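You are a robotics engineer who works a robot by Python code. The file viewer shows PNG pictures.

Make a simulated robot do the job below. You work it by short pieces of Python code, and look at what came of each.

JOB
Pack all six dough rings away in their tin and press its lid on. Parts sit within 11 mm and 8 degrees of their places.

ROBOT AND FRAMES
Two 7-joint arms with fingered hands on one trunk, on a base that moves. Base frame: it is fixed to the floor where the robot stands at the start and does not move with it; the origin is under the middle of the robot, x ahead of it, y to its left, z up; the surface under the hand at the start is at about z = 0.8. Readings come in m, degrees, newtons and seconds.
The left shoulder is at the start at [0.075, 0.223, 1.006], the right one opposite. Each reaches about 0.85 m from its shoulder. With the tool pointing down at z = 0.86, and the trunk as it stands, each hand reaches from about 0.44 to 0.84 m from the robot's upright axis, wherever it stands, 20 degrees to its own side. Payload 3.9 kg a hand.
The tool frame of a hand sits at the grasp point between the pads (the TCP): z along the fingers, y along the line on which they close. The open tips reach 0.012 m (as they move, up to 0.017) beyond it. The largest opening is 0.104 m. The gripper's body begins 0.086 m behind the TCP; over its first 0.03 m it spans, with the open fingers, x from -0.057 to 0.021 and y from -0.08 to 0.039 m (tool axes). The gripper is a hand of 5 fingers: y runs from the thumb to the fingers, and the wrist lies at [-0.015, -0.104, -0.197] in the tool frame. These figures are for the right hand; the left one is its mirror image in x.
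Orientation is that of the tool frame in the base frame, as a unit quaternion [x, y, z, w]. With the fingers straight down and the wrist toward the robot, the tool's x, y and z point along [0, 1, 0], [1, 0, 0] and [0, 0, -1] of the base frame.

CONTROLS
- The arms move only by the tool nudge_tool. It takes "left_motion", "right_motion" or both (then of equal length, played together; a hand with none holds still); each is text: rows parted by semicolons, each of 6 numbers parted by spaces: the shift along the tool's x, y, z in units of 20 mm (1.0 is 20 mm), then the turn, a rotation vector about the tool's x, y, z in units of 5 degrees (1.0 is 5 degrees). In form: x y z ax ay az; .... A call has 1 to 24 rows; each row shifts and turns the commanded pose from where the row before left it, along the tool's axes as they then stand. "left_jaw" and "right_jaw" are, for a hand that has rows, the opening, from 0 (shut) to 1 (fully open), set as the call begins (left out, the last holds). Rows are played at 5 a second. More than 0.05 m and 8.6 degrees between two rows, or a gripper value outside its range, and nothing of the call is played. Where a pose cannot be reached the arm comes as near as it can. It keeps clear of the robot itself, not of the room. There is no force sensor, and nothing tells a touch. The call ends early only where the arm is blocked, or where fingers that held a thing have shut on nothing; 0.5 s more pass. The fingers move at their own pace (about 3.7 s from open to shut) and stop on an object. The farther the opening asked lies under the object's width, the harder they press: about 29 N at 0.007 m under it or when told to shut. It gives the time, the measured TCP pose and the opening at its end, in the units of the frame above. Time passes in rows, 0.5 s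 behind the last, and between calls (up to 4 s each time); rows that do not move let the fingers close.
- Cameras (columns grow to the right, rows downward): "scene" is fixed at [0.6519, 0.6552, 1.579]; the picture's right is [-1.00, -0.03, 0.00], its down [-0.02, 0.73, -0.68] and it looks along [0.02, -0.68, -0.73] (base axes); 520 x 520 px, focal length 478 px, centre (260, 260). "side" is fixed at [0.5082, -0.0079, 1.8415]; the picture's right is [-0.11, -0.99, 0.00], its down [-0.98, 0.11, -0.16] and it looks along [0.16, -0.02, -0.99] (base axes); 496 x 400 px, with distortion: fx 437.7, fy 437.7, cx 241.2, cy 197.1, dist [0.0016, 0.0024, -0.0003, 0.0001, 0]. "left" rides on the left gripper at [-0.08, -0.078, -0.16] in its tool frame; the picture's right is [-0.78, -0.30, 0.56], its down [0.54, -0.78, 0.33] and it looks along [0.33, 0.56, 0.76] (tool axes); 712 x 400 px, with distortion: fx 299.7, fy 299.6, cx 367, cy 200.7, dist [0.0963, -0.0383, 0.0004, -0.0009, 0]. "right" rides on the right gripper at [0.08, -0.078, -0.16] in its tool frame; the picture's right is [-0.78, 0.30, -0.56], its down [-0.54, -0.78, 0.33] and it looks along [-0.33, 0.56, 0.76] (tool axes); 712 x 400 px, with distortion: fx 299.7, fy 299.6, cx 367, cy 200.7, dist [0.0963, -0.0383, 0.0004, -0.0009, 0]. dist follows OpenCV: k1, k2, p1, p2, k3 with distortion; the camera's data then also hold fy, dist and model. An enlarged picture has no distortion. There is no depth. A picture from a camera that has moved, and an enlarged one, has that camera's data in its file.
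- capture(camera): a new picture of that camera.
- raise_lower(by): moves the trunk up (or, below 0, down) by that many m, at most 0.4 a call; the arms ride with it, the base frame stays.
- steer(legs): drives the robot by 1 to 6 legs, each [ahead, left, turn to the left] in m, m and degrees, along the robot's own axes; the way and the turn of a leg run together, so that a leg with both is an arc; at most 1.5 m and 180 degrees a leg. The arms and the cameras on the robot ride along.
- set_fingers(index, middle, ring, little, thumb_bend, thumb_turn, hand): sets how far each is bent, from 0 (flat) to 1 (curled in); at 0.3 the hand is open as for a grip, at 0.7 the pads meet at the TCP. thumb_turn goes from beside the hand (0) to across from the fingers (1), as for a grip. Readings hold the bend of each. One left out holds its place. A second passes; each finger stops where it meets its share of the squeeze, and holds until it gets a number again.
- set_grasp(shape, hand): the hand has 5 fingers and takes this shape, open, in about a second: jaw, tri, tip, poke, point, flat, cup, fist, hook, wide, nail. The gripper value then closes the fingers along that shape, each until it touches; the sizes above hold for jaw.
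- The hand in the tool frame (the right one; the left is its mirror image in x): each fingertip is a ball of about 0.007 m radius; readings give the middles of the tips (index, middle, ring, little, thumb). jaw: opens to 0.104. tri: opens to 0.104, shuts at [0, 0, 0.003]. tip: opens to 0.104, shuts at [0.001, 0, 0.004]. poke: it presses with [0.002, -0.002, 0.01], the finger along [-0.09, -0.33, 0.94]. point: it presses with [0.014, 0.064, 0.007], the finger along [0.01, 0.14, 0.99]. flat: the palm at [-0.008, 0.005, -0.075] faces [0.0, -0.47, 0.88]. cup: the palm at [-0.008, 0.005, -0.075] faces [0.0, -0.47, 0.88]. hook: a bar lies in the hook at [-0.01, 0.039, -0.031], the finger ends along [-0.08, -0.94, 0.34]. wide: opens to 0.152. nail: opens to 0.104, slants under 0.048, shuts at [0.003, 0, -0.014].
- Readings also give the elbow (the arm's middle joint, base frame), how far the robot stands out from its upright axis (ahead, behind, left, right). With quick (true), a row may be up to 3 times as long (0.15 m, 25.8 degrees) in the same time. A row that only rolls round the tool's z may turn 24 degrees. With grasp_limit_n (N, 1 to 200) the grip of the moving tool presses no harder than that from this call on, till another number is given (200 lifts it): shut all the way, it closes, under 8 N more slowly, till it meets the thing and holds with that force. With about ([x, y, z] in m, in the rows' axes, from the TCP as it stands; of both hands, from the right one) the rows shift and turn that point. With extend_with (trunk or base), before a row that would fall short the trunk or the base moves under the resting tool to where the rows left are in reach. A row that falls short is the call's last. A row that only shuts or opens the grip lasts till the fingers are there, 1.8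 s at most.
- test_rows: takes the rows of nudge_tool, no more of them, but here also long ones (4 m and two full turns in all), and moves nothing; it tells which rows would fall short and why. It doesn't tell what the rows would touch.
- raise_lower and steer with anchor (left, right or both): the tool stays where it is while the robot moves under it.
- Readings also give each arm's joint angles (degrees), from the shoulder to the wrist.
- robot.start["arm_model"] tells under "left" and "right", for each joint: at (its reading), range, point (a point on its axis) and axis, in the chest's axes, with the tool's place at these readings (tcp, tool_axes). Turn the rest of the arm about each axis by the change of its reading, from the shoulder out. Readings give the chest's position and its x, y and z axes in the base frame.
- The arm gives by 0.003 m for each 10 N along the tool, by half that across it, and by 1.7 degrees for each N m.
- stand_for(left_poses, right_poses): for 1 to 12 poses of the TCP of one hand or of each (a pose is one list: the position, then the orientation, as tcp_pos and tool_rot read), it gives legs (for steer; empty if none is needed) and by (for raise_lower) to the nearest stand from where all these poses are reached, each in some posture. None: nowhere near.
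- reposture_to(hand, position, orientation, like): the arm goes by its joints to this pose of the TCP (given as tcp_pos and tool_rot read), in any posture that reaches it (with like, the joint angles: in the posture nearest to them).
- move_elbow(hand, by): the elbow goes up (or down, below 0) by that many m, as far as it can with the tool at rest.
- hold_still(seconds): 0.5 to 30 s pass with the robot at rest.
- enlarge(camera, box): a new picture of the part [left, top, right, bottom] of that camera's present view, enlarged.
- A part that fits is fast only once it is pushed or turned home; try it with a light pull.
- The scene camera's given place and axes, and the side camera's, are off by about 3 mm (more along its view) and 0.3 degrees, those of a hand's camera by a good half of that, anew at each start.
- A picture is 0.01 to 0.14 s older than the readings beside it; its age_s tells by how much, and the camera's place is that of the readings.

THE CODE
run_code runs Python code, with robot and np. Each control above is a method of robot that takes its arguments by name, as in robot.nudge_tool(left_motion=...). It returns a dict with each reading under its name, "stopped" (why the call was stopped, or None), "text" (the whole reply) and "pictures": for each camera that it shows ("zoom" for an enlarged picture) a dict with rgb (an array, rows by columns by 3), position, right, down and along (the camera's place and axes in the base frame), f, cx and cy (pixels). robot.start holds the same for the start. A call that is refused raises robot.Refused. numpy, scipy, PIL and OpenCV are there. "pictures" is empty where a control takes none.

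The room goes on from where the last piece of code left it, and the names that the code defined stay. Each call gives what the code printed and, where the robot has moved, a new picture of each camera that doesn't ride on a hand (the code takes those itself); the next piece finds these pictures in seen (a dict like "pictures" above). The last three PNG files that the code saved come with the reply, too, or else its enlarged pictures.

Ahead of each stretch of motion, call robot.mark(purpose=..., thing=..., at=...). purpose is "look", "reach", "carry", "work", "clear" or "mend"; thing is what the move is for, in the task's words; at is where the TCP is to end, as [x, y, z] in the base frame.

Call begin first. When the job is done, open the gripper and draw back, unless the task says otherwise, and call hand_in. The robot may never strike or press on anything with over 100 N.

Request:
begin()

```text
The code runs in /workdir/runs/start0.
time_s: 0.0
left_tcp_pos: [0.4597, 0.1985, 1.1058]
left_tool_rot: [0.707, 0.707, -0.001, 0.002]
left_opening: 0.1036
left_shape: jaw
left_bend: [0.3, 0.3, 0.3, 0.3, 0.3, 0.97]
left_fingertips: [[-0.0059, 0.0572, 0.0024], [0.0114, 0.0586, 0.0038], [0.0279, 0.0608, -0.0006], [0.0429, 0.057, -0.0187], [0.0003, -0.0595, 0.002]]
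left_joint angles: [124.4, 43.9, -55.4, 107.3, 85.4, -115.3, 59.0]
left_elbow: [0.3041, 0.4399, 1.1053]
right_tcp_pos: [0.5807, -0.2418, 1.1277]
right_tool_rot: [0.707, 0.707, -0.001, 0.0]
right_opening: 0.1038
right_shape: jaw
right_bend: [0.3, 0.3, 0.3, 0.3, 0.3, 0.97]
right_fingertips: [[0.0063, 0.0575, 0.003], [-0.0111, 0.0593, 0.0049], [-0.0279, 0.0588, 0.0001], [-0.0432, 0.0571, -0.0187], [0.0007, -0.0597, 0.002]]
right_joint angles: [123.1, 36.9, -57.6, 78.6, -108.6, 107.9, -145.2]
right_elbow: [0.3264, -0.4077, 1.1098]
trunk travel left (down, up): [-0.136, 0.255]
robot x, y, heading: [0.0002, -0.0022, 0.1]
stands out: [0.657, 0.436, 0.517, 0.486]
chest position: [0.0388, -0.0005, 1.015]
chest axes: [[0.9729, 0.0, -0.2314], [0.0, 1.0, 0.0], [0.2314, 0.0, 0.9729]]
at 0 s; pictures: scene, side
```

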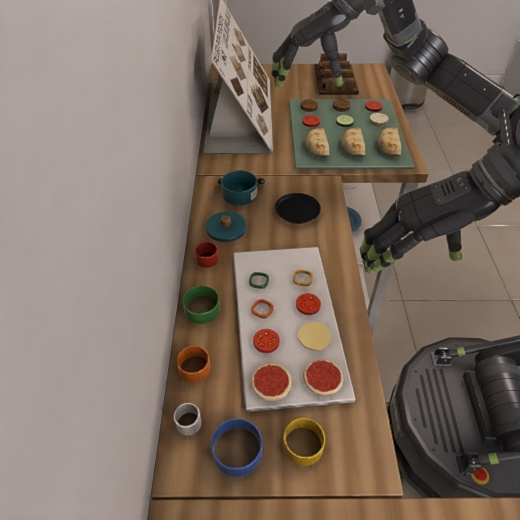

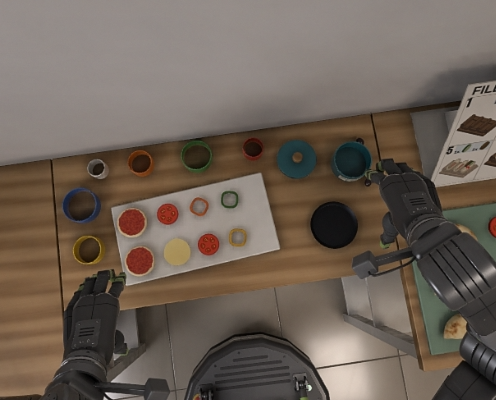

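```python
from PIL import Image
print(robot.start.keys())
for k,v in robot.start['pictures'].items():
    print(k,{a:b for a,b in v.items() if a!='rgb'})
print(robot.start['arm_model'])
def sv(p,name):
    Image.fromarray(np.asarray(p['rgb']).astype(np.uint8)).save(name)
z1=robot.enlarge(camera='scene',box=[160,160,340,340])['pictures']['zoom']
z2=robot.enlarge(camera='scene',box=[160,320,340,500])['pictures']['zoom']
z3=robot.enlarge(camera='side',box=[230,110,400,260])['pictures']['zoom']
for z,n in((z1,'z1'),(z2,'z2'),(z3,'z3')):
    print({a:b for a,b in z.items() if a!='rgb'},z['rgb'].shape); sv(z,n+'.png')
```

```text
dict_keys(['stopped', 'text', 'time_s', 'left_tcp_pos', 'left_tool_rot', 'left_opening', 'left_shape', 'left_bend', 'left_fingertips', 'left_joint angles', 'left_elbow', 'right_tcp_pos', 'right_tool_rot', 'right_opening', 'right_shape', 'right_bend', 'right_fingertips', 'right_joint angles', 'right_elbow', 'trunk travel left (down, up)', 'robot x, y, heading', 'stands out', 'chest position', 'chest axes', 'pictures', 'arm_model'])
scene {'position': array([0.6519, 0.6552, 1.579 ]), 'right': array([-0.9997, -0.025 ,  0.    ]), 'down': array([-0.0183,  0.733 , -0.6799]), 'along': array([ 0.017 , -0.6797, -0.7333]), 'f': 478.5, 'cx': 260.0, 'cy': 260.0, 'age_s': 0.098}
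right {'position': array([ 0.5059, -0.1609,  1.2886]), 'right': array([ 0.2967, -0.7767,  0.5555]), 'down': array([-0.7784, -0.5338, -0.3304]), 'along': array([ 0.5531, -0.3344, -0.763 ]), 'f': 299.7, 'cx': 367.0, 'cy': 200.7, 'fy': 299.6, 'dist': array([ 0.0963, -0.0383,  0.0004, -0.0009,  0.    ]), 'model': 'radial', 'age_s': 0.022}
left {'position': array([0.3822, 0.12  , 1.2653]), 'right': array([-0.2968, -0.7778, -0.554 ]), 'down': array([-0.7767,  0.5341, -0.3338]), 'along': array([ 0.5554,  0.3313, -0.7627]), 'f': 299.7, 'cx': 367.0, 'cy': 200.7, 'fy': 299.6, 'dist': array([ 0.0963, -0.0383,  0.0004, -0.0009,  0.    ]), 'model': 'radial', 'age_s': 0.037}
side {'position': array([ 0.5082, -0.0079,  1.8415]), 'right': array([-0.1118, -0.9937,  0.    ]), 'down': array([-0.9807,  0.1104, -0.1616]), 'along': array([ 0.1606, -0.0181, -0.9869]), 'f': 437.7, 'cx': 241.2, 'cy': 197.1, 'fy': 437.7, 'dist': array([ 0.0016,  0.0024, -0.0003,  0.0001,  0.    ]), 'model': 'radial', 'age_s': 0.082}
{'left': {'at': [124.4, 43.93, -55.44, 107.33, 85.36, -115.3, 58.96], 'range': [[-66.0, 170.0], [-23.0, 147.0], [-147.0, 147.0], [2.0, 144.0], [-164.0, 164.0], [-115.0, 115.0], [-172.0, 172.0]], 'point': [[0.0373, 0.1535, 0.0002], [0.0373, 0.223, 0.0002], [0.0956, 0.2912, 0.0403], [0.2346, 0.4385, 0.1498], [0.2435, 0.3734, 0.2236], [0.2364, 0.2145, 0.354], [0.2789, 0.2144, 0.319]], 'axis': [[0.0, -1.0, 0.0], [-0.5671, 0.0, 0.8237], [-0.5932, -0.6938, -0.4084], [0.7912, -0.4085, -0.4551], [0.0345, 0.7728, -0.6337], [-0.5447, -0.5171, -0.6603], [-0.7723, 0.0023, 0.6353]], 'slides': [False, False, False, False, False, False, False], 'tcp': [0.3842, 0.1989, 0.1867], 'tool_axes': [[0.0007, 1.0, -0.0028], [0.9721, 0.0, 0.2344], [0.2344, -0.0029, -0.9721]]}, 'right': {'at': [123.08, 36.9, -57.63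, 78.56, -108.59, 107.89, -145.23], 'range': [[-66.0, 170.0], [-23.0, 147.0], [-147.0, 147.0], [2.0, 144.0], [-164.0, 164.0], [-115.0, 115.0], [-172.0, 172.0]], 'point': [[0.0373, -0.1535, 0.0002], [0.0373, -0.2231, 0.0002], [0.1031, -0.2821, 0.0433], [0.2591, -0.4062, 0.1582], [0.297, -0.3682, 0.2412], [0.3506, -0.2565, 0.4053], [0.393, -0.2565, 0.3703]], 'axis': [[0.0, -1.0, 0.0], [0.5479, 0.0, -0.8366], [0.669, -0.6004, 0.4381], [-0.7317, -0.4282, 0.5304], [0.261, 0.5429, 0.7982], [-0.3636, 0.8213, -0.4397], [0.7708, 0.0003, -0.637]], 'slides': [False, False, False, False, False, False, False], 'tcp': [0.498, -0.2415, 0.2377], 'tool_axes': [[-0.0004, 1.0, 0.0], [0.9727, 0.0003, 0.2322], [0.2322, 0.0001, -0.9727]]}}
{'position': array([0.6519, 0.6552, 1.579 ]), 'right': array([-0.9997, -0.025 ,  0.    ]), 'down': array([-0.0183,  0.733 , -0.6799]), 'along': array([ 0.017 , -0.6797, -0.7333]), 'f': 1382.4, 'cx': 288.9, 'cy': 288.9, 'age_s': 0.098} (520, 520, 3)
{'position': array([0.6519, 0.6552, 1.579 ]), 'right': array([-0.9997, -0.025 ,  0.    ]), 'down': array([-0.0183,  0.733 , -0.6799]), 'along': array([ 0.017 , -0.6797, -0.7333]), 'f': 1382.4, 'cx': 288.9, 'cy': -173.3, 'age_s': 0.098} (520, 520, 3)
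{'position': array([ 0.5082, -0.0079,  1.8415]), 'right': array([-0.1118, -0.9937,  0.    ]), 'down': array([-0.9807,  0.1104, -0.1616]), 'along': array([ 0.1606, -0.0181, -0.9869]), 'f': 1150.2, 'cx': 54.1, 'cy': 228.8, 'age_s': 0.082} (394, 496, 3)
at 0 s; pictures: z1.png, z2.png, z3.png
```

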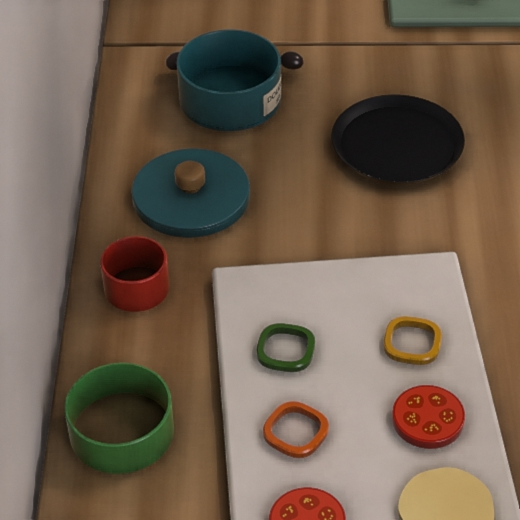

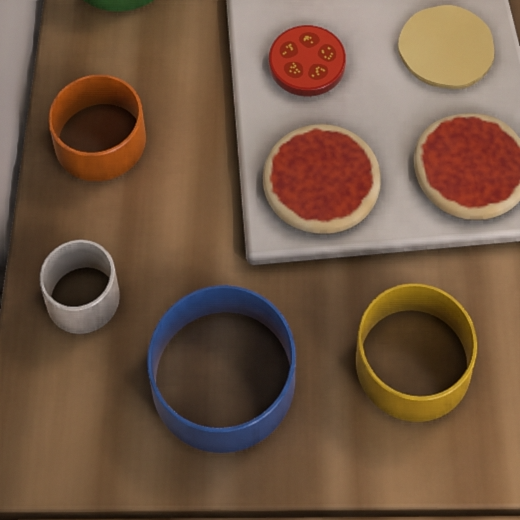

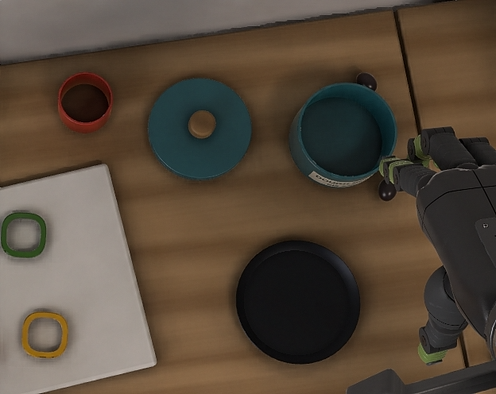

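```python
z1=robot.enlarge(camera='scene',box=[195,160,282,247])['pictures']['zoom']
z2=robot.enlarge(camera='side',box=[270,125,385,200])['pictures']['zoom']
a=robot.capture(camera='right')['pictures']['right']
b=robot.capture(camera='left')['pictures']['left']
sv(z1,'z1.png');sv(z2,'z2.png')
Image.fromarray(np.vstack([a['rgb'],b['rgb']]).astype(np.uint8)).save('z3.png')
```

```text
at 0 s; pictures: z1.png, z2.png, z3.png
```

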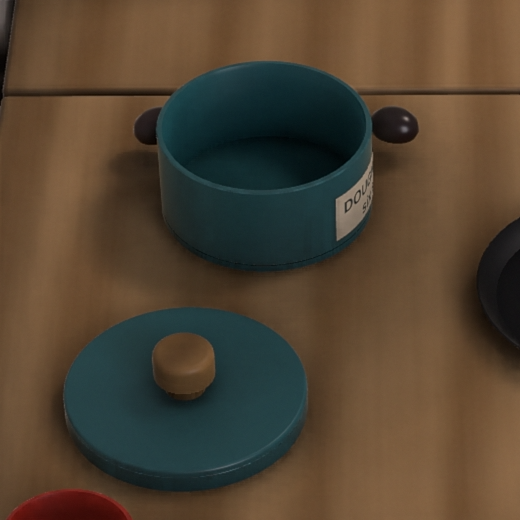

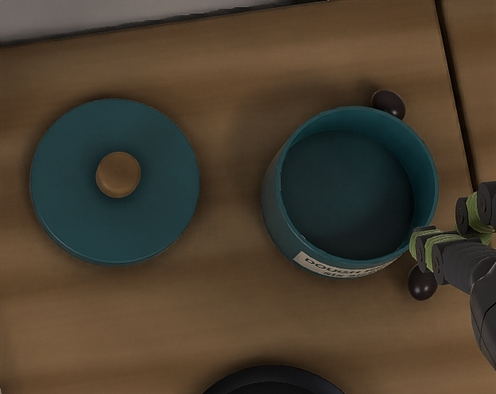

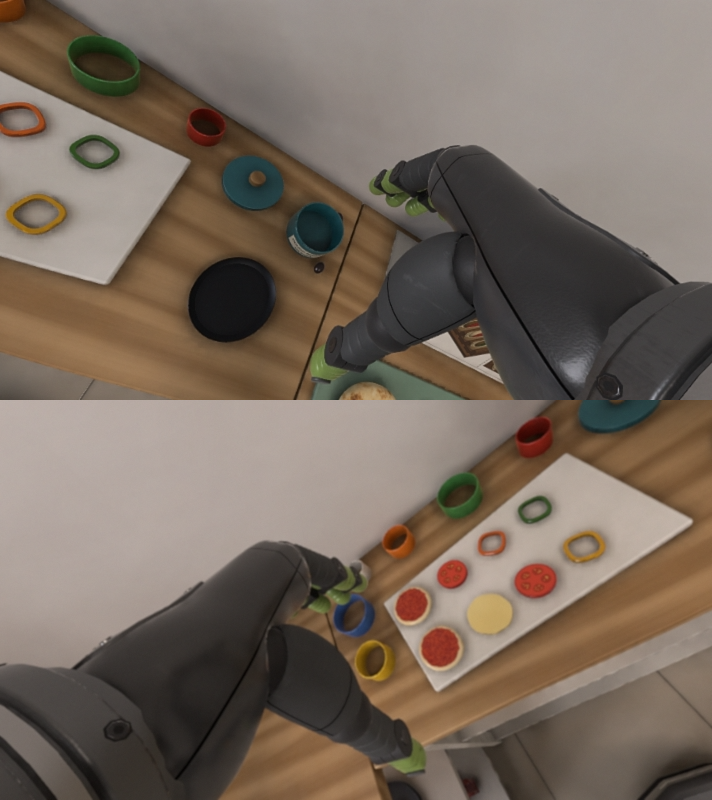

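```python
import cv2
from scipy.optimize import least_squares, minimize
from scipy.spatial.transform import Rotation as Rot
from scipy import ndimage
def camR(c):
    M=np.array([c['right'],c['down'],c['along']],float)
    u,s,vt=np.linalg.svd(M); return u@vt
def proj(c,P):
    P=np.atleast_2d(np.asarray(P,float)); q=(P-c['position'])@camR(c).T
    x=q[:,0]/q[:,2]; y=q[:,1]/q[:,2]
    if 'dist' in c and c['dist'] is not None:
        k1,k2,p1,p2,k3=c['dist']; r2=x*x+y*y; d=1+k1*r2+k2*r2**2+k3*r2**3
        x,y=x*d+2*p1*x*y+p2*(r2+2*x*x), y*d+p1*(r2+2*y*y)+2*p2*x*y
    return np.stack([c['cx']+c['f']*x,c['cy']+c.get('fy',c['f'])*y],1)
def ray(c,u,v):
    x=(u-c['cx'])/c['f']; y=(v-c['cy'])/c.get('fy',c['f'])
    if 'dist' in c and c['dist'] is not None:
        p=cv2.undistortPoints(np.array([[[x,y]]],float),np.eye(3),np.array(c['dist'],float))[0,0]; x,y=p
    d=camR(c).T@np.array([x,y,1.]); return d/np.linalg.norm(d)
def onz(c,u,v,z):
    d=ray(c,u,v); return c['position']+d*(z-c['position'][2])/d[2]
def tri(obs):
    A=np.zeros((3,3));b=np.zeros(3)
    for c,u,v in obs:
        d=ray(c,u,v);M=np.eye(3)-np.outer(d,d);A+=M;b+=M@c['position']
    p=np.linalg.solve(A,b)
    return p,[float(np.linalg.norm(np.cross(p-c['position'],ray(c,u,v)))) for c,u,v in obs]
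SC=robot.start['pictures']['scene'];SD=robot.start['pictures']['side']
px={'blue':((237,444),(80,204)),'yellow':((304,439),(87,249.5)),'white':((187,415),(96,167.5)),'orange':((193,360),(140,161.5)),'green':((201,300),(196,155)),'red':((207,251),(253,147)),'lid':((226,225),(297,159)),'tin':((239,181),(352,159))}
est={}
for k,(a,b) in px.items():
    p,e=tri([(SC,*a),(SD,*b)]);est[k]=p;print(k,p.round(4),np.round(e,4))
Z={}
for k,(a,b) in px.items():
    h=43
    Z[k,'scene']=robot.enlarge(camera='scene',box=[int(a[0]-h),int(a[1]-h+5),int(a[0]+h),int(a[1]+h+5)])['pictures']['zoom']
    Z[k,'side']=robot.enlarge(camera='side',box=[int(b[0]-41),int(b[1]-33),int(b[0]+41),int(b[1]+33)])['pictures']['zoom']
def tile(ims,n,name,scale=1):
    H=max(i.shape[0] for i in ims);W=max(i.shape[1] for i in ims)
    rows=(len(ims)+n-1)//n
    o=np.zeros((rows*H,n*W,3),np.uint8)
    for j,i in enumerate(ims): o[(j//n)*H:(j//n)*H+i.shape[0],(j%n)*W:(j%n)*W+i.shape[1]]=i
    if scale!=1:o=cv2.resize(o,None,fx=scale,fy=scale,interpolation=cv2.INTER_AREA)
    Image.fromarray(o).save(name)
names=list(px)
tile([Z[k,'scene']['rgb'] for k in names],4,'a.png')
tile([Z[k,'side']['rgb'] for k in names],4,'b.png')
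```

```text
blue [0.6981 0.3527 0.8216] [0.0021 0.0021]
yellow [0.5905 0.3422 0.8217] [0.0014 0.0014]
white [0.782  0.3086 0.8257] [0.0009 0.0009]
orange [0.7851 0.2039 0.8242] [0.0011 0.0011]
green [0.7851 0.0694 0.8273] [0.0012 0.0012]
red [ 0.7885 -0.0679  0.8258] [0.0027 0.0027]
lid [ 0.7538 -0.172   0.8064] [0.0009 0.0009]
tin [ 0.7297 -0.2943  0.8423] [0.002 0.002]
at 0 s; pictures: b.png
```

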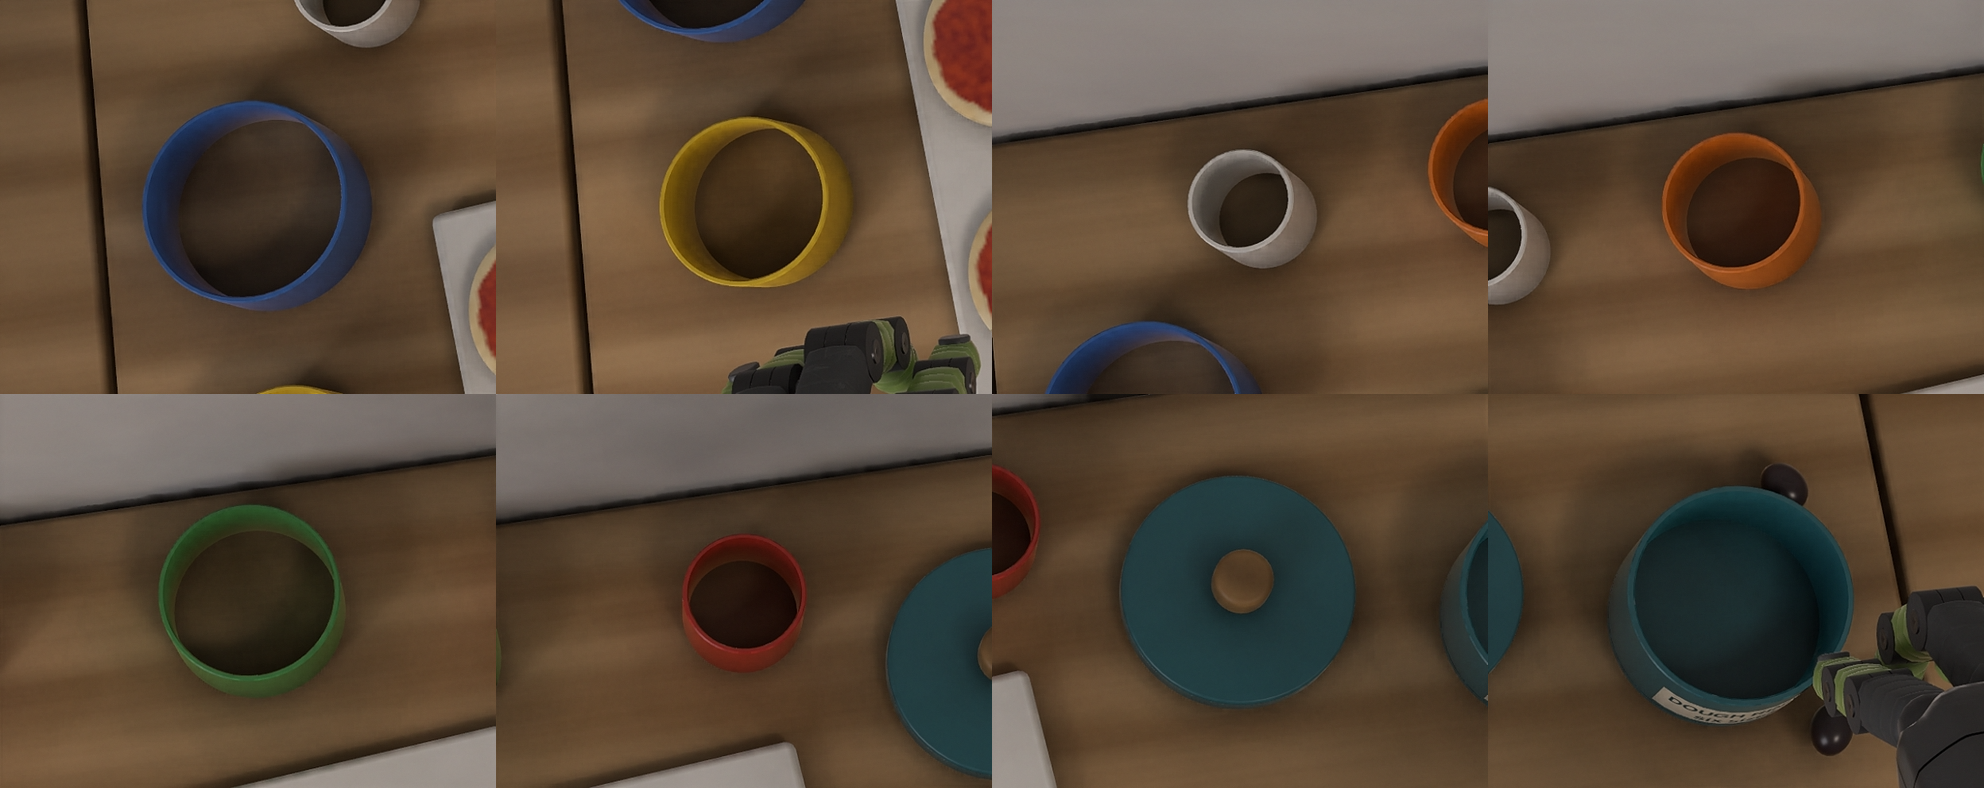

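View /workdir/runs/start0/a.png

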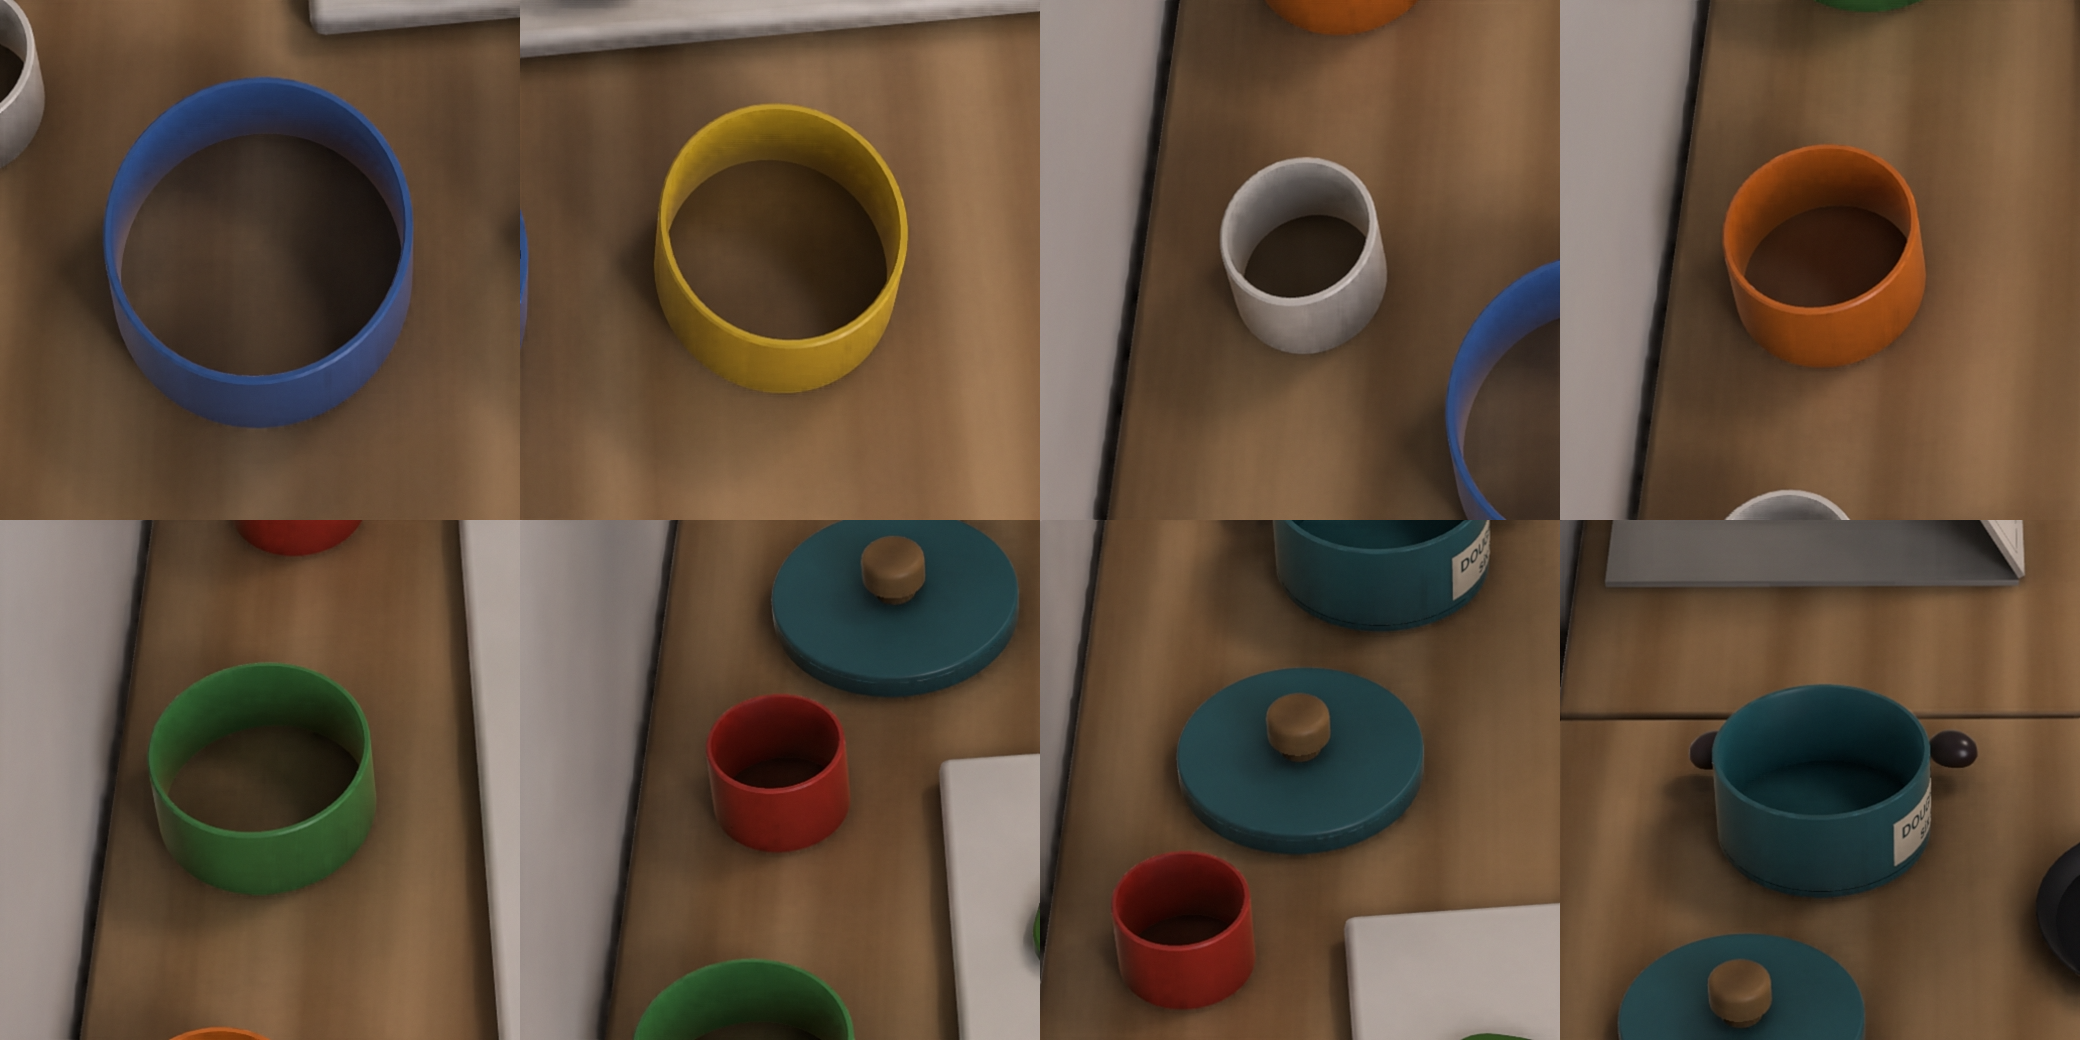

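```python
TH=np.linspace(0,2*np.pi,120,endpoint=False)
def circ(x,y,z,r,th=TH): return np.stack([x+r*np.cos(th),y+r*np.sin(th),z+0*th],1)
def seg(img,k):
    im=cv2.GaussianBlur(img.astype(np.uint8),(0,0),0.8)
    hsv=cv2.cvtColor(im,cv2.COLOR_RGB2HSV).astype(int);h,s,v=hsv[...,0],hsv[...,1],hsv[...,2]
    r,g,b=[im[...,i].astype(float) for i in range(3)]
    if k=='blue': m=(b>r*1.05)
    if k=='green': m=(g>r*1.02)
    if k in('tin','lid'): m=(g>r*1.05)&(b>r*1.05)
    if k=='red': m=(r>g*2.3)
    if k=='orange': m=(s>178)&(h<16)&(v>60)
    if k=='yellow': m=(s>175)&(h>16)&(v>60)
    if k=='white': m=(s<85)&(v>70)
    return m
def outline(z,k,P):
    m=seg(z['rgb'],k); m=ndimage.binary_closing(m,iterations=1); m=ndimage.binary_fill_holes(m);m=ndimage.binary_opening(m,iterations=3)
    lab,n=ndimage.label(m);u,v=proj(z,P)[0]; l=lab[int(v),int(u)]
    cs,_=cv2.findContours((lab==l).astype(np.uint8),cv2.RETR_EXTERNAL,cv2.CHAIN_APPROX_NONE)
    return max(cs,key=len)[:,0,:].astype(float)+0.5
DIRS=np.stack([np.cos(TH[::2]),np.sin(TH[::2])],1)
def supp(pts): return (pts@DIRS.T).max(0)
OL={}
for k in names:
    for c in('scene','side'):
        OL[k,c]=outline(Z[k,c],k,est[k])
def cylres(p,k,cams=('scene','side')):
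    x,y,r,z0,z1=p[:5]; out=[]
    for i,c in enumerate(cams):
        P=np.vstack([circ(x,y,z0,r),circ(x,y,z1,r)])+np.array([p[5]*(1 if i else -1),0,0])
        out.append(supp(proj(Z[k,c],P))-(supp(OL[k,c])+0.3))
    return np.concatenate(out)
FIT={}
ims=[]
for k in names:
    s=least_squares(cylres,[*est[k][:2],0.035,0.8,0.83,0],args=(k,),loss='soft_l1',x_scale=0.001)
    FIT[k]=s.x;print(k,s.x.round(4),'D',round(2*s.x[2],4),'H',round(s.x[4]-s.x[3],4),'rms',np.sqrt(np.mean(s.fun**2)).round(2))
def draw(im,c,P,col=(255,0,255),closed=True):
    uv=proj(c,P)-0.5
    cv2.polylines(im,[np.round(uv*16).astype(np.int32)],closed,col,1,cv2.LINE_AA,4)
for c in('scene','side'):
  ims=[]
  for k in names:
    im=np.ascontiguousarray(Z[k,c]['rgb'].astype(np.uint8)).copy();p=FIT[k];dx=p[5]*(1 if c=='side' else -1)
    draw(im,Z[k,c],circ(p[0]+dx,p[1],p[3],p[2]));draw(im,Z[k,c],circ(p[0]+dx,p[1],p[4],p[2]),(0,255,255));ims.append(im)
  tile(ims,4,c+'_f.png',0.9)
```

```text
blue [0.6973 0.3531 0.0404 0.7928 0.8246 0.0009] D 0.0808 H 0.0318 rms 1.14
yellow [0.59   0.3413 0.0327 0.792  0.8233 0.0015] D 0.0655 H 0.0314 rms 0.68
white [7.821e-01 3.087e-01 2.120e-02 7.939e-01 8.256e-01 6.000e-04] D 0.0425 H 0.0318 rms 0.62
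orange [7.843e-01 2.044e-01 2.870e-02 7.939e-01 8.262e-01 8.000e-04] D 0.0574 H 0.0323 rms 0.64
green [0.7852 0.0689 0.0363 0.7954 0.8277 0.001 ] D 0.0726 H 0.0323 rms 0.78
red [ 0.7886 -0.0684  0.0245  0.7959  0.8282  0.0013] D 0.0489 H 0.0322 rms 0.86
lid [ 0.7543 -0.1718  0.0474  0.7965  0.807   0.0016] D 0.0948 H 0.0105 rms 0.83
tin [ 0.7294 -0.2979  0.0438  0.7968  0.8392  0.002 ] D 0.0877 H 0.0423 rms 3.37
at 0 s; pictures: scene_f.png, side_f.png
```

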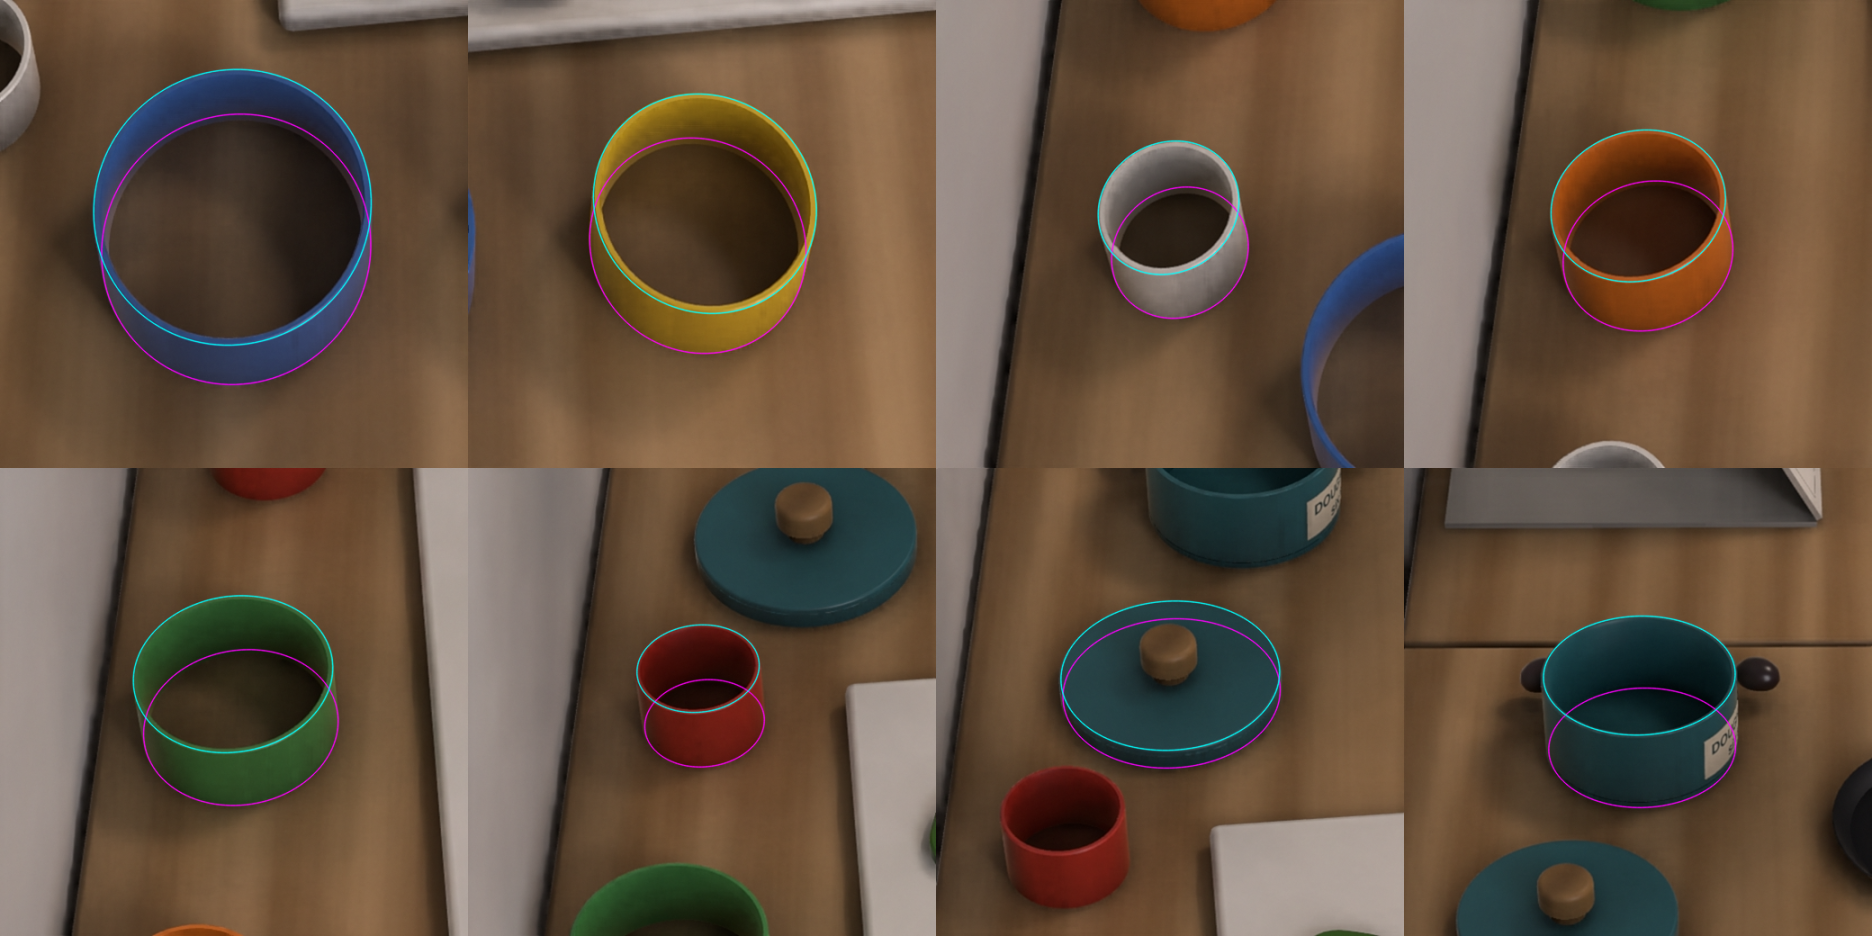

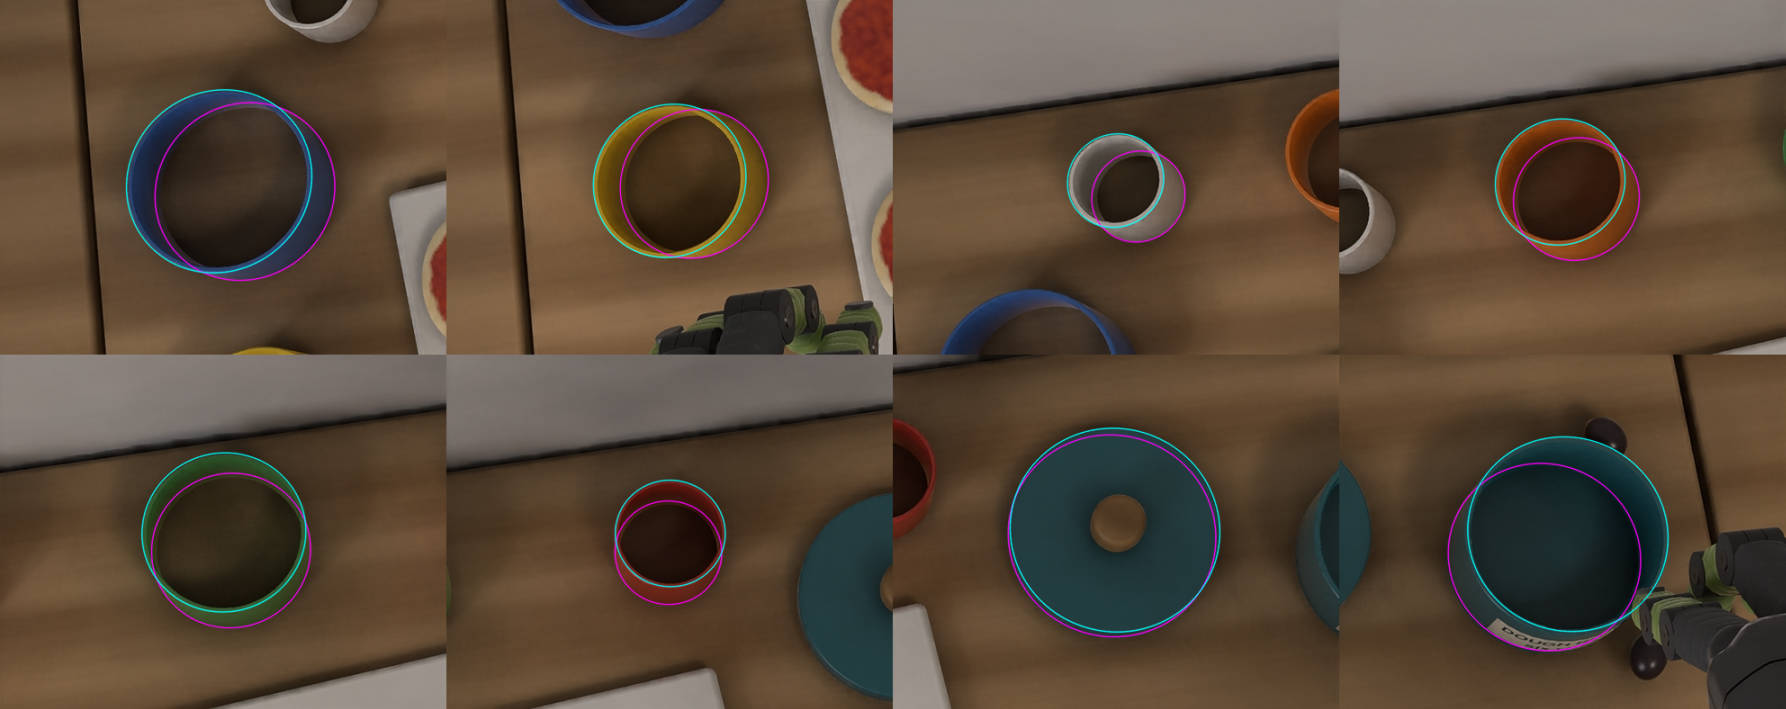

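```python
ZT=0.795
print('wall side',[onz(SD,u,v,ZT).round(3) for u,v in[(0,166),(52,158),(200,137),(371,113),(460,101)]])
print('wall scene',[onz(SC,u,v,ZT).round(3) for u,v in[(152,497),(176,320),(196,176),(209,66)]])
print('wall zoom green',[onz(Z['green','side'],u,v,ZT).round(4) for u,v in[(0,127),(250,92),(495,58)]])
print('wall zoom green sc',[onz(Z['green','scene'],u,v,ZT).round(4) for u,v in[(146,0),(112,260),(76,519)]])
print('front',[onz(SD,u,v,ZT).round(3) for u,v in[(140,307),(340,277),(422,371)]],[onz(SC,u,v,ZT).round(3) for u,v in[(402,495),(341,177),(427,175)]])
print('easel base',[onz(SC,u,v,ZT).round(3) for u,v in[(204,153),(272,151)]])
print('easel top',tri([(SC,211,62),(SD,468,84)]), 'easel bot',tri([(SC,272,150),(SD,428,187)]))
print('knob top',tri([(Z['lid','scene'],1298-1040,714-520),(Z['lid','side'],1243-992,578-394)]))
print('base front',onz(SD,250,334,0.25).round(3))
print('legs',onz(SD,345,318,0.0).round(3),onz(SD,142,348,0.0).round(3))
z1=robot.enlarge(camera='scene',box=[206,204,246,244])['pictures']['zoom']
z2=robot.enlarge(camera='scene',box=[255,0,375,120])['pictures']['zoom']
z3=robot.enlarge(camera='scene',box=[350,140,520,310])['pictures']['zoom']
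z4=robot.enlarge(camera='side',box=[100,230,440,400])['pictures']['zoom']
ZK=z1
tile([z['rgb'] for z in(z1,z2,z3,z4)],2,'a.png')
```

```text
wall side [array([0.821, 0.551, 0.795]), array([0.827, 0.424, 0.795]), array([0.84 , 0.058, 0.795]), array([ 0.854, -0.373,  0.795]), array([ 0.86 , -0.6  ,  0.795])]
wall scene [array([0.823, 0.427, 0.795]), array([0.834, 0.096, 0.795]), array([ 0.848, -0.373,  0.795]), array([ 0.876, -1.014,  0.795])]
wall zoom green [array([0.8364, 0.1708, 0.795 ]), array([0.8398, 0.0666, 0.795 ]), array([ 0.843 , -0.0359,  0.795 ])]
wall zoom green sc [array([ 0.8431, -0.0611,  0.795 ]), array([0.8384, 0.0588, 0.795 ]), array([0.8351, 0.1614, 0.795 ])]
front [array([0.447, 0.236, 0.795]), array([ 0.463, -0.237,  0.795]), array([ 0.234, -0.391,  0.795])] [array([0.44 , 0.415, 0.795]), array([ 0.462, -0.378,  0.795]), array([ 0.231, -0.393,  0.795])]
easel base [array([ 0.838, -0.479,  0.795]), array([ 0.647, -0.493,  0.795])]
easel top (array([ 0.79963301, -0.4704447 ,  1.06103989]), [0.002171298771289752, 0.0021712987712899506]) easel bot (array([ 0.6483214 , -0.47261121,  0.81287364]), [0.0015963440632184205, 0.0015963440632185224])
knob top (array([ 0.75380084, -0.17069217,  0.82655441]), [0.0012739363904195756, 0.0012739363904196185])
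base front [ 0.281 -0.013  0.25 ]
legs [ 0.264 -0.406  0.   ] [0.239 0.425 0.   ]
at 0 s; pictures: a.png
```

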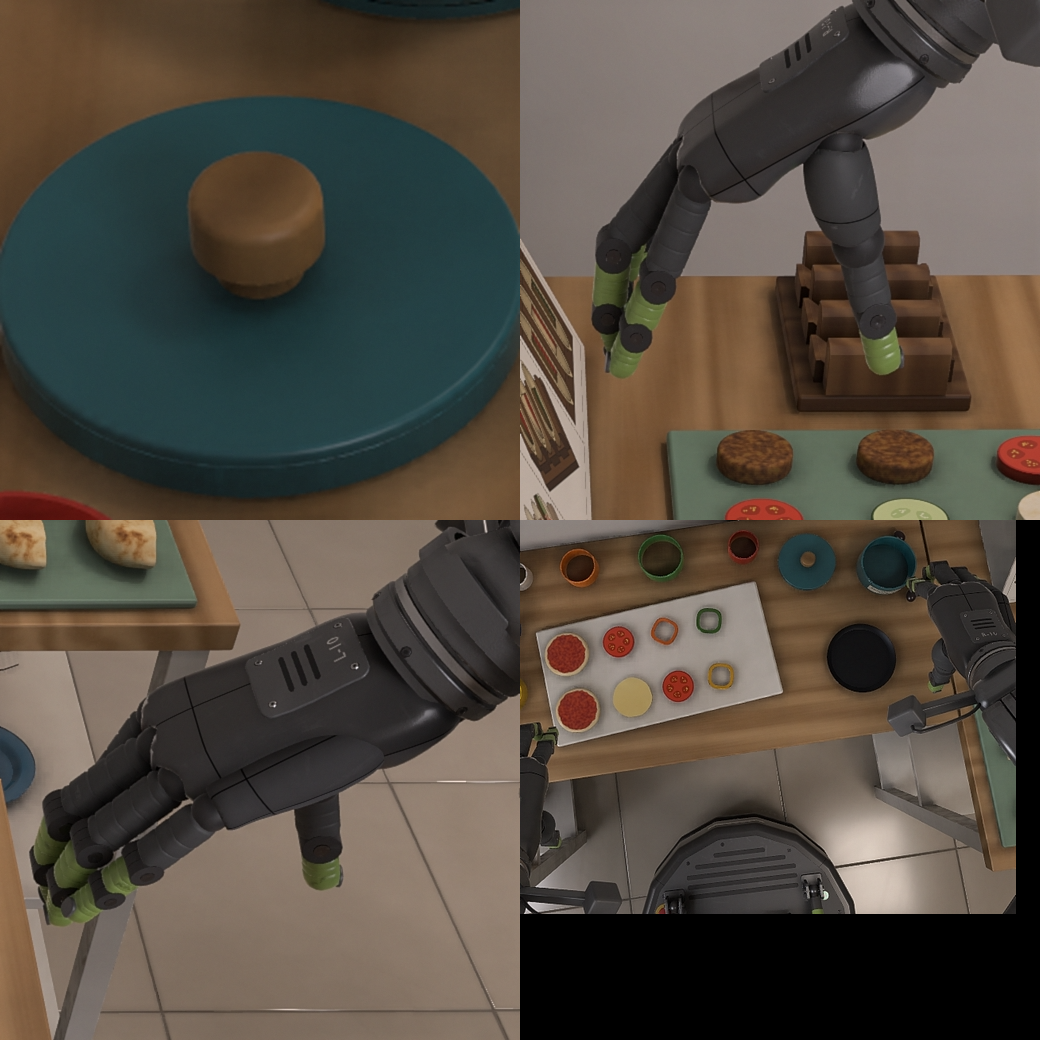

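```python
AM=robot.start['arm_model']
def fk(hand,q):
    m=AM[hand];R=np.eye(3);t=np.zeros(3);pts=[]
    for i in range(7):
        a=np.array(m['axis'][i]);a=a/np.linalg.norm(a);p=np.array(m['point'][i])
        pts.append(R@p+t)
        Ri=Rot.from_rotvec(a*np.radians(q[i]-m['at'][i])).as_matrix()
        t=R@(p-Ri@p)+t;R=R@Ri
    return R@np.array(m['tcp'])+t,R@np.array(m['tool_axes']).T,pts
R0=np.array([[0,1,0],[1,0,0],[0,0,-1.]]).T
def ori(yaw,lean=0,pitch=0):
    return Rot.from_euler('z',yaw,degrees=True).as_matrix()@R0@Rot.from_euler('y',lean,degrees=True).as_matrix()@Rot.from_euler('x',pitch,degrees=True).as_matrix()
for l in(-8,8): print(l,ori(60,l)@np.array([-0.08,-0.078,-0.16]))
CP=np.array(robot.start['chest position']);CR=np.array(robot.start['chest axes']).T
def chest(bx,by,h,up=0):
    Rz=Rot.from_euler('z',h,degrees=True).as_matrix();return Rz@CP+np.array([bx,by,up]),Rz@CR
def ik(hand,P,R,ch,q0,w=0.00002):
    cp,cr=ch;Pc=cr.T@(np.array(P)-cp);Rc=cr.T@R;rg=np.array(AM[hand]['range'])
    def f(q):
        p,r,_=fk(hand,q);return np.concatenate([p-Pc,0.2*Rot.from_matrix(r@Rc.T).as_rotvec(),w*(q-q0)])
    s=least_squares(f,np.clip(q0,rg[:,0]+1,rg[:,1]-1),bounds=(rg[:,0],rg[:,1]))
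    return s.x,np.linalg.norm(s.fun[:6]),cr@fk(hand,s.x)[2][3]+cp
POS={k:np.array([*FIT[k][:2],0.825]) for k in names}
plan=[('blue',35,0),('tin',-10,0),('green',60,-8),('tin',0,-8),('yellow',20,0),('orange',55,-8),('red',50,-8),('white',55,-8),('lid',0,0)]
for st in[(0.10,0,-25,0),(0.10,0,-25,0.15),(0.12,-0.05,-20,0.15),(0.08,-0.05,-25,0.2)]:
    print(st);q=np.array(AM['left']['at'])
    for k,y,l in plan:
        q,e,el=ik('left',POS[k],ori(y,l),chest(*st),q);print('  ',k,q.round(0),round(e,4),el.round(2))
def pose(P,R): return [*map(float,P),*map(float,Rot.from_matrix(R).as_quat())]
print(robot.stand_for(left_poses=[pose(POS[k],ori(y,l)) for k,y,l in plan])['text'])
```

```text
-8 [ 0.01032339 -0.09602686  0.16957674]
8 [ 0.04889217 -0.11829455  0.14730904]
(0.1, 0, -25, 0)
   blue [103. 101. -87. 116.  56. -83.  76.] 0.0 [0.36 0.48 1.01]
   tin [104.   3. -88.  59.  55. -80.  73.] 0.0 [0.56 0.03 1.01]
   green [ 101.   47.  -85.   92.   54. -110.  125.] 0.0 [0.57 0.28 1.  ]
   tin [103.   5. -87.  63.  52. -81.  87.] 0.0 [0.56 0.04 1.01]
   yellow [104. 122. -87. 137.  60. -75.  63.] 0.0 [0.24 0.5  1.01]
   orange [103.  70. -87. 102.  53. -99. 111.] 0.0 [0.51 0.39 1.01]
   red [ 103.   28.  -87.   77.   54. -107.  121.] 0.0 [0.59 0.17 1.01]
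   white [103.  83. -87. 101.  53. -90. 100.] 0.0 [0.45 0.44 1.01]
   lid [105.  23. -89.  80.  54. -86.  83.] 0.0 [0.59 0.14 1.01]
(0.1, 0, -25, 0.15)
   blue [  87.   96. -101.  111.   40.  -62.   97.] 0.0 [0.39 0.47 1.16]
   tin [ 92.   0. -96.  52.  47. -67.  79.] 0.0 [0.55 0.02 1.09]
   green [ 88.  45. -92.  87.  47. -96. 133.] 0.0 [0.57 0.27 1.09]
   tin [ 91.   3. -95.  56.  45. -68.  94.] 0.0 [0.55 0.03 1.08]
   yellow [  80.  112. -105.  130.   25.  -51.   96.] 0.0 [0.31 0.49 1.19]
   orange [ 87.  66. -94.  96.  44. -83. 123.] 0.0 [0.52 0.37 1.11]
   red [ 90.  25. -93.  72.  46. -94. 128.] 0.0 [0.58 0.15 1.08]
   white [ 86.  79. -95.  95.  44. -72. 115.] 0.0 [0.47 0.42 1.13]
   lid [ 93.  21. -98.  75.  45. -73.  91.] 0.0 [0.58 0.13 1.1 ]
(0.12, -0.05, -20, 0.15)
   blue [  87.   95. -101.  109.   41.  -58.   91.] 0.0 [0.37 0.45 1.16]
   tin [ 92.   4. -97.  64.  45. -70.  83.] 0.0 [0.57 0.02 1.09]
   green [ 88.  46. -92.  91.  45. -95. 132.] 0.0 [0.56 0.26 1.09]
   tin [ 91.   6. -96.  67.  43. -70.  97.] 0.0 [0.57 0.04 1.08]
   yellow [  79.  112. -104.  127.   28.  -45.   89.] 0.0 [0.28 0.46 1.2 ]
   orange [ 87.  67. -94.  98.  43. -80. 120.] 0.0 [0.5  0.36 1.11]
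   red [ 89.  27. -93.  79.  45. -94. 128.] 0.0 [0.59 0.16 1.08]
   white [ 86.  78. -95.  95.  44. -69. 111.] 0.0 [0.45 0.4  1.13]
   lid [ 92.  23. -98.  83.  43. -74.  92.] 0.0 [0.59 0.13 1.1 ]
(0.08, -0.05, -25, 0.2)
   blue [  81.   92. -104.   98.   38.  -49.   97.] 0.0 [0.38 0.42 1.2 ]
   tin [  88.    7. -100.   56.   45.  -61.   81.] 0.0 [0.54 0.01 1.12]
   green [ 84.  48. -95.  81.  45. -85. 131.] 0.0 [0.54 0.23 1.13]
   tin [ 87.  10. -99.  59.  43. -61.  96.] 0.0 [0.54 0.02 1.11]
   yellow [  78.  108. -111.  117.   19.  -39.  101.] 0.0 [0.31 0.44 1.23]
   orange [  85.   67. -100.   87.   43.  -70.  122.] 0.0 [0.49 0.33 1.16]
   red [ 87.  30. -98.  69.  46. -84. 128.] 0.0 [0.56 0.13 1.12]
   white [  84.   77. -101.   83.   45.  -58.  113.] 0.0 [0.45 0.37 1.17]
   lid [  90.   26. -104.   74.   43.  -65.   92.] 0.0 [0.56 0.11 1.13]
legs: [[0.075, -0.15, 0.0], [0.0, 0.0, -15.0]]
by: -0.1
at 0 s; pictures: scene, side
```

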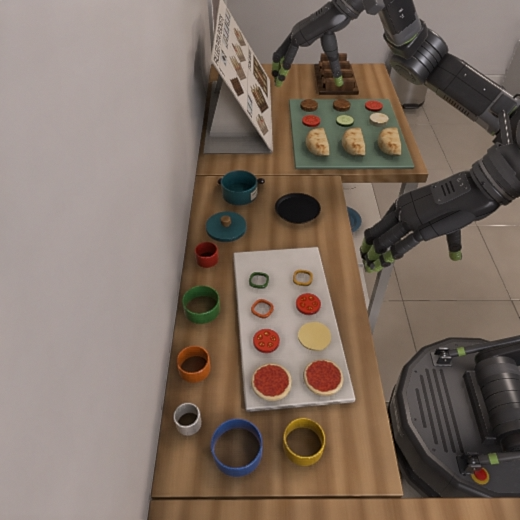

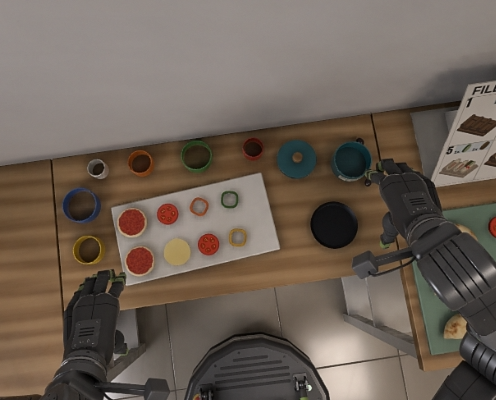

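```python
robot.mark(purpose='reach',thing='largest (blue) dough ring',at=[0.697,0.353,0.825])
r=robot.steer(legs=[[0.11,0,-24]]);print(r['text'])
r=robot.set_grasp(shape='tri',hand='left');print(r['text'])
last=r
```

```text
time_s: 2.3
left_tcp_pos: [0.609, -0.0302, 1.1046]
left_tool_rot: [0.84, 0.542, -0.002, 0.001]
left_opening: 0.1036
left_shape: jaw
left_bend: [0.3, 0.3, 0.3, 0.3, 0.3, 0.97]
left_fingertips: [[-0.0059, 0.0572, 0.0024], [0.0114, 0.0586, 0.0038], [0.0279, 0.0608, -0.0006], [0.0429, 0.057, -0.0187], [0.0003, -0.0595, 0.002]]
left_joint angles: [124.4, 43.9, -55.4, 107.3, 85.4, -115.3, 58.9]
left_elbow: [0.5666, 0.2528, 1.1094]
right_tcp_pos: [0.5397, -0.4834, 1.1293]
right_tool_rot: [0.84, 0.542, 0.0, -0.001]
right_opening: 0.1038
right_shape: jaw
right_bend: [0.3, 0.3, 0.3, 0.3, 0.3, 0.97]
right_fingertips: [[0.0063, 0.0575, 0.003], [-0.0111, 0.0593, 0.0049], [-0.0279, 0.0588, 0.0001], [-0.0432, 0.0571, -0.0187], [0.0007, -0.0597, 0.002]]
right_joint angles: [123.1, 36.9, -57.6, 78.5, -108.6, 107.9, -145.2]
right_elbow: [0.2416, -0.5289, 1.1079]
trunk travel left (down, up): [-0.136, 0.255]
robot x, y, heading: [0.1075, -0.0236, -24.1]
stands out: [0.657, 0.436, 0.517, 0.485]
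chest position: [0.1455, -0.0405, 1.0131]
chest axes: [[0.8865, -0.4008, -0.2312], [0.4119, 0.9112, 0.0], [0.2107, -0.0952, 0.9729]]
time_s: 3.2
left_tcp_pos: [0.6094, -0.0303, 1.1044]
left_tool_rot: [0.84, 0.542, -0.002, 0.001]
left_opening: 0.1024
left_shape: tri
left_bend: [0.31, 0.3, 0.92, 0.92, 0.3, 0.97]
left_fingertips: [[-0.008, 0.0575, 0.0032], [0.009, 0.0592, 0.0041], [0.0252, -0.007, -0.0502], [0.0361, -0.0085, -0.0548], [0.0003, -0.0595, 0.002]]
left_joint angles: [124.4, 43.9, -55.5, 107.3, 85.4, -115.3, 58.9]
left_elbow: [0.5666, 0.2528, 1.1094]
right_tcp_pos: [0.54, -0.4837, 1.129]
right_tool_rot: [0.84, 0.542, -0.001, -0.002]
right_opening: 0.1038
right_shape: jaw
right_bend: [0.3, 0.3, 0.3, 0.3, 0.3, 0.97]
right_fingertips: [[0.0063, 0.0575, 0.003], [-0.0111, 0.0593, 0.0049], [-0.0279, 0.0588, 0.0001], [-0.0432, 0.0571, -0.0187], [0.0007, -0.0597, 0.002]]
right_joint angles: [123.1, 36.9, -57.6, 78.5, -108.6, 107.9, -145.3]
right_elbow: [0.2416, -0.5289, 1.1079]
trunk travel left (down, up): [-0.136, 0.255]
robot x, y, heading: [0.1076, -0.0236, -24.1]
stands out: [0.657, 0.436, 0.517, 0.486]
chest position: [0.1457, -0.0406, 1.0131]
chest axes: [[0.8865, -0.4007, -0.2314], [0.4119, 0.9112, 0.0], [0.2108, -0.0953, 0.9729]]
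at 3 s; pictures: scene, side
```

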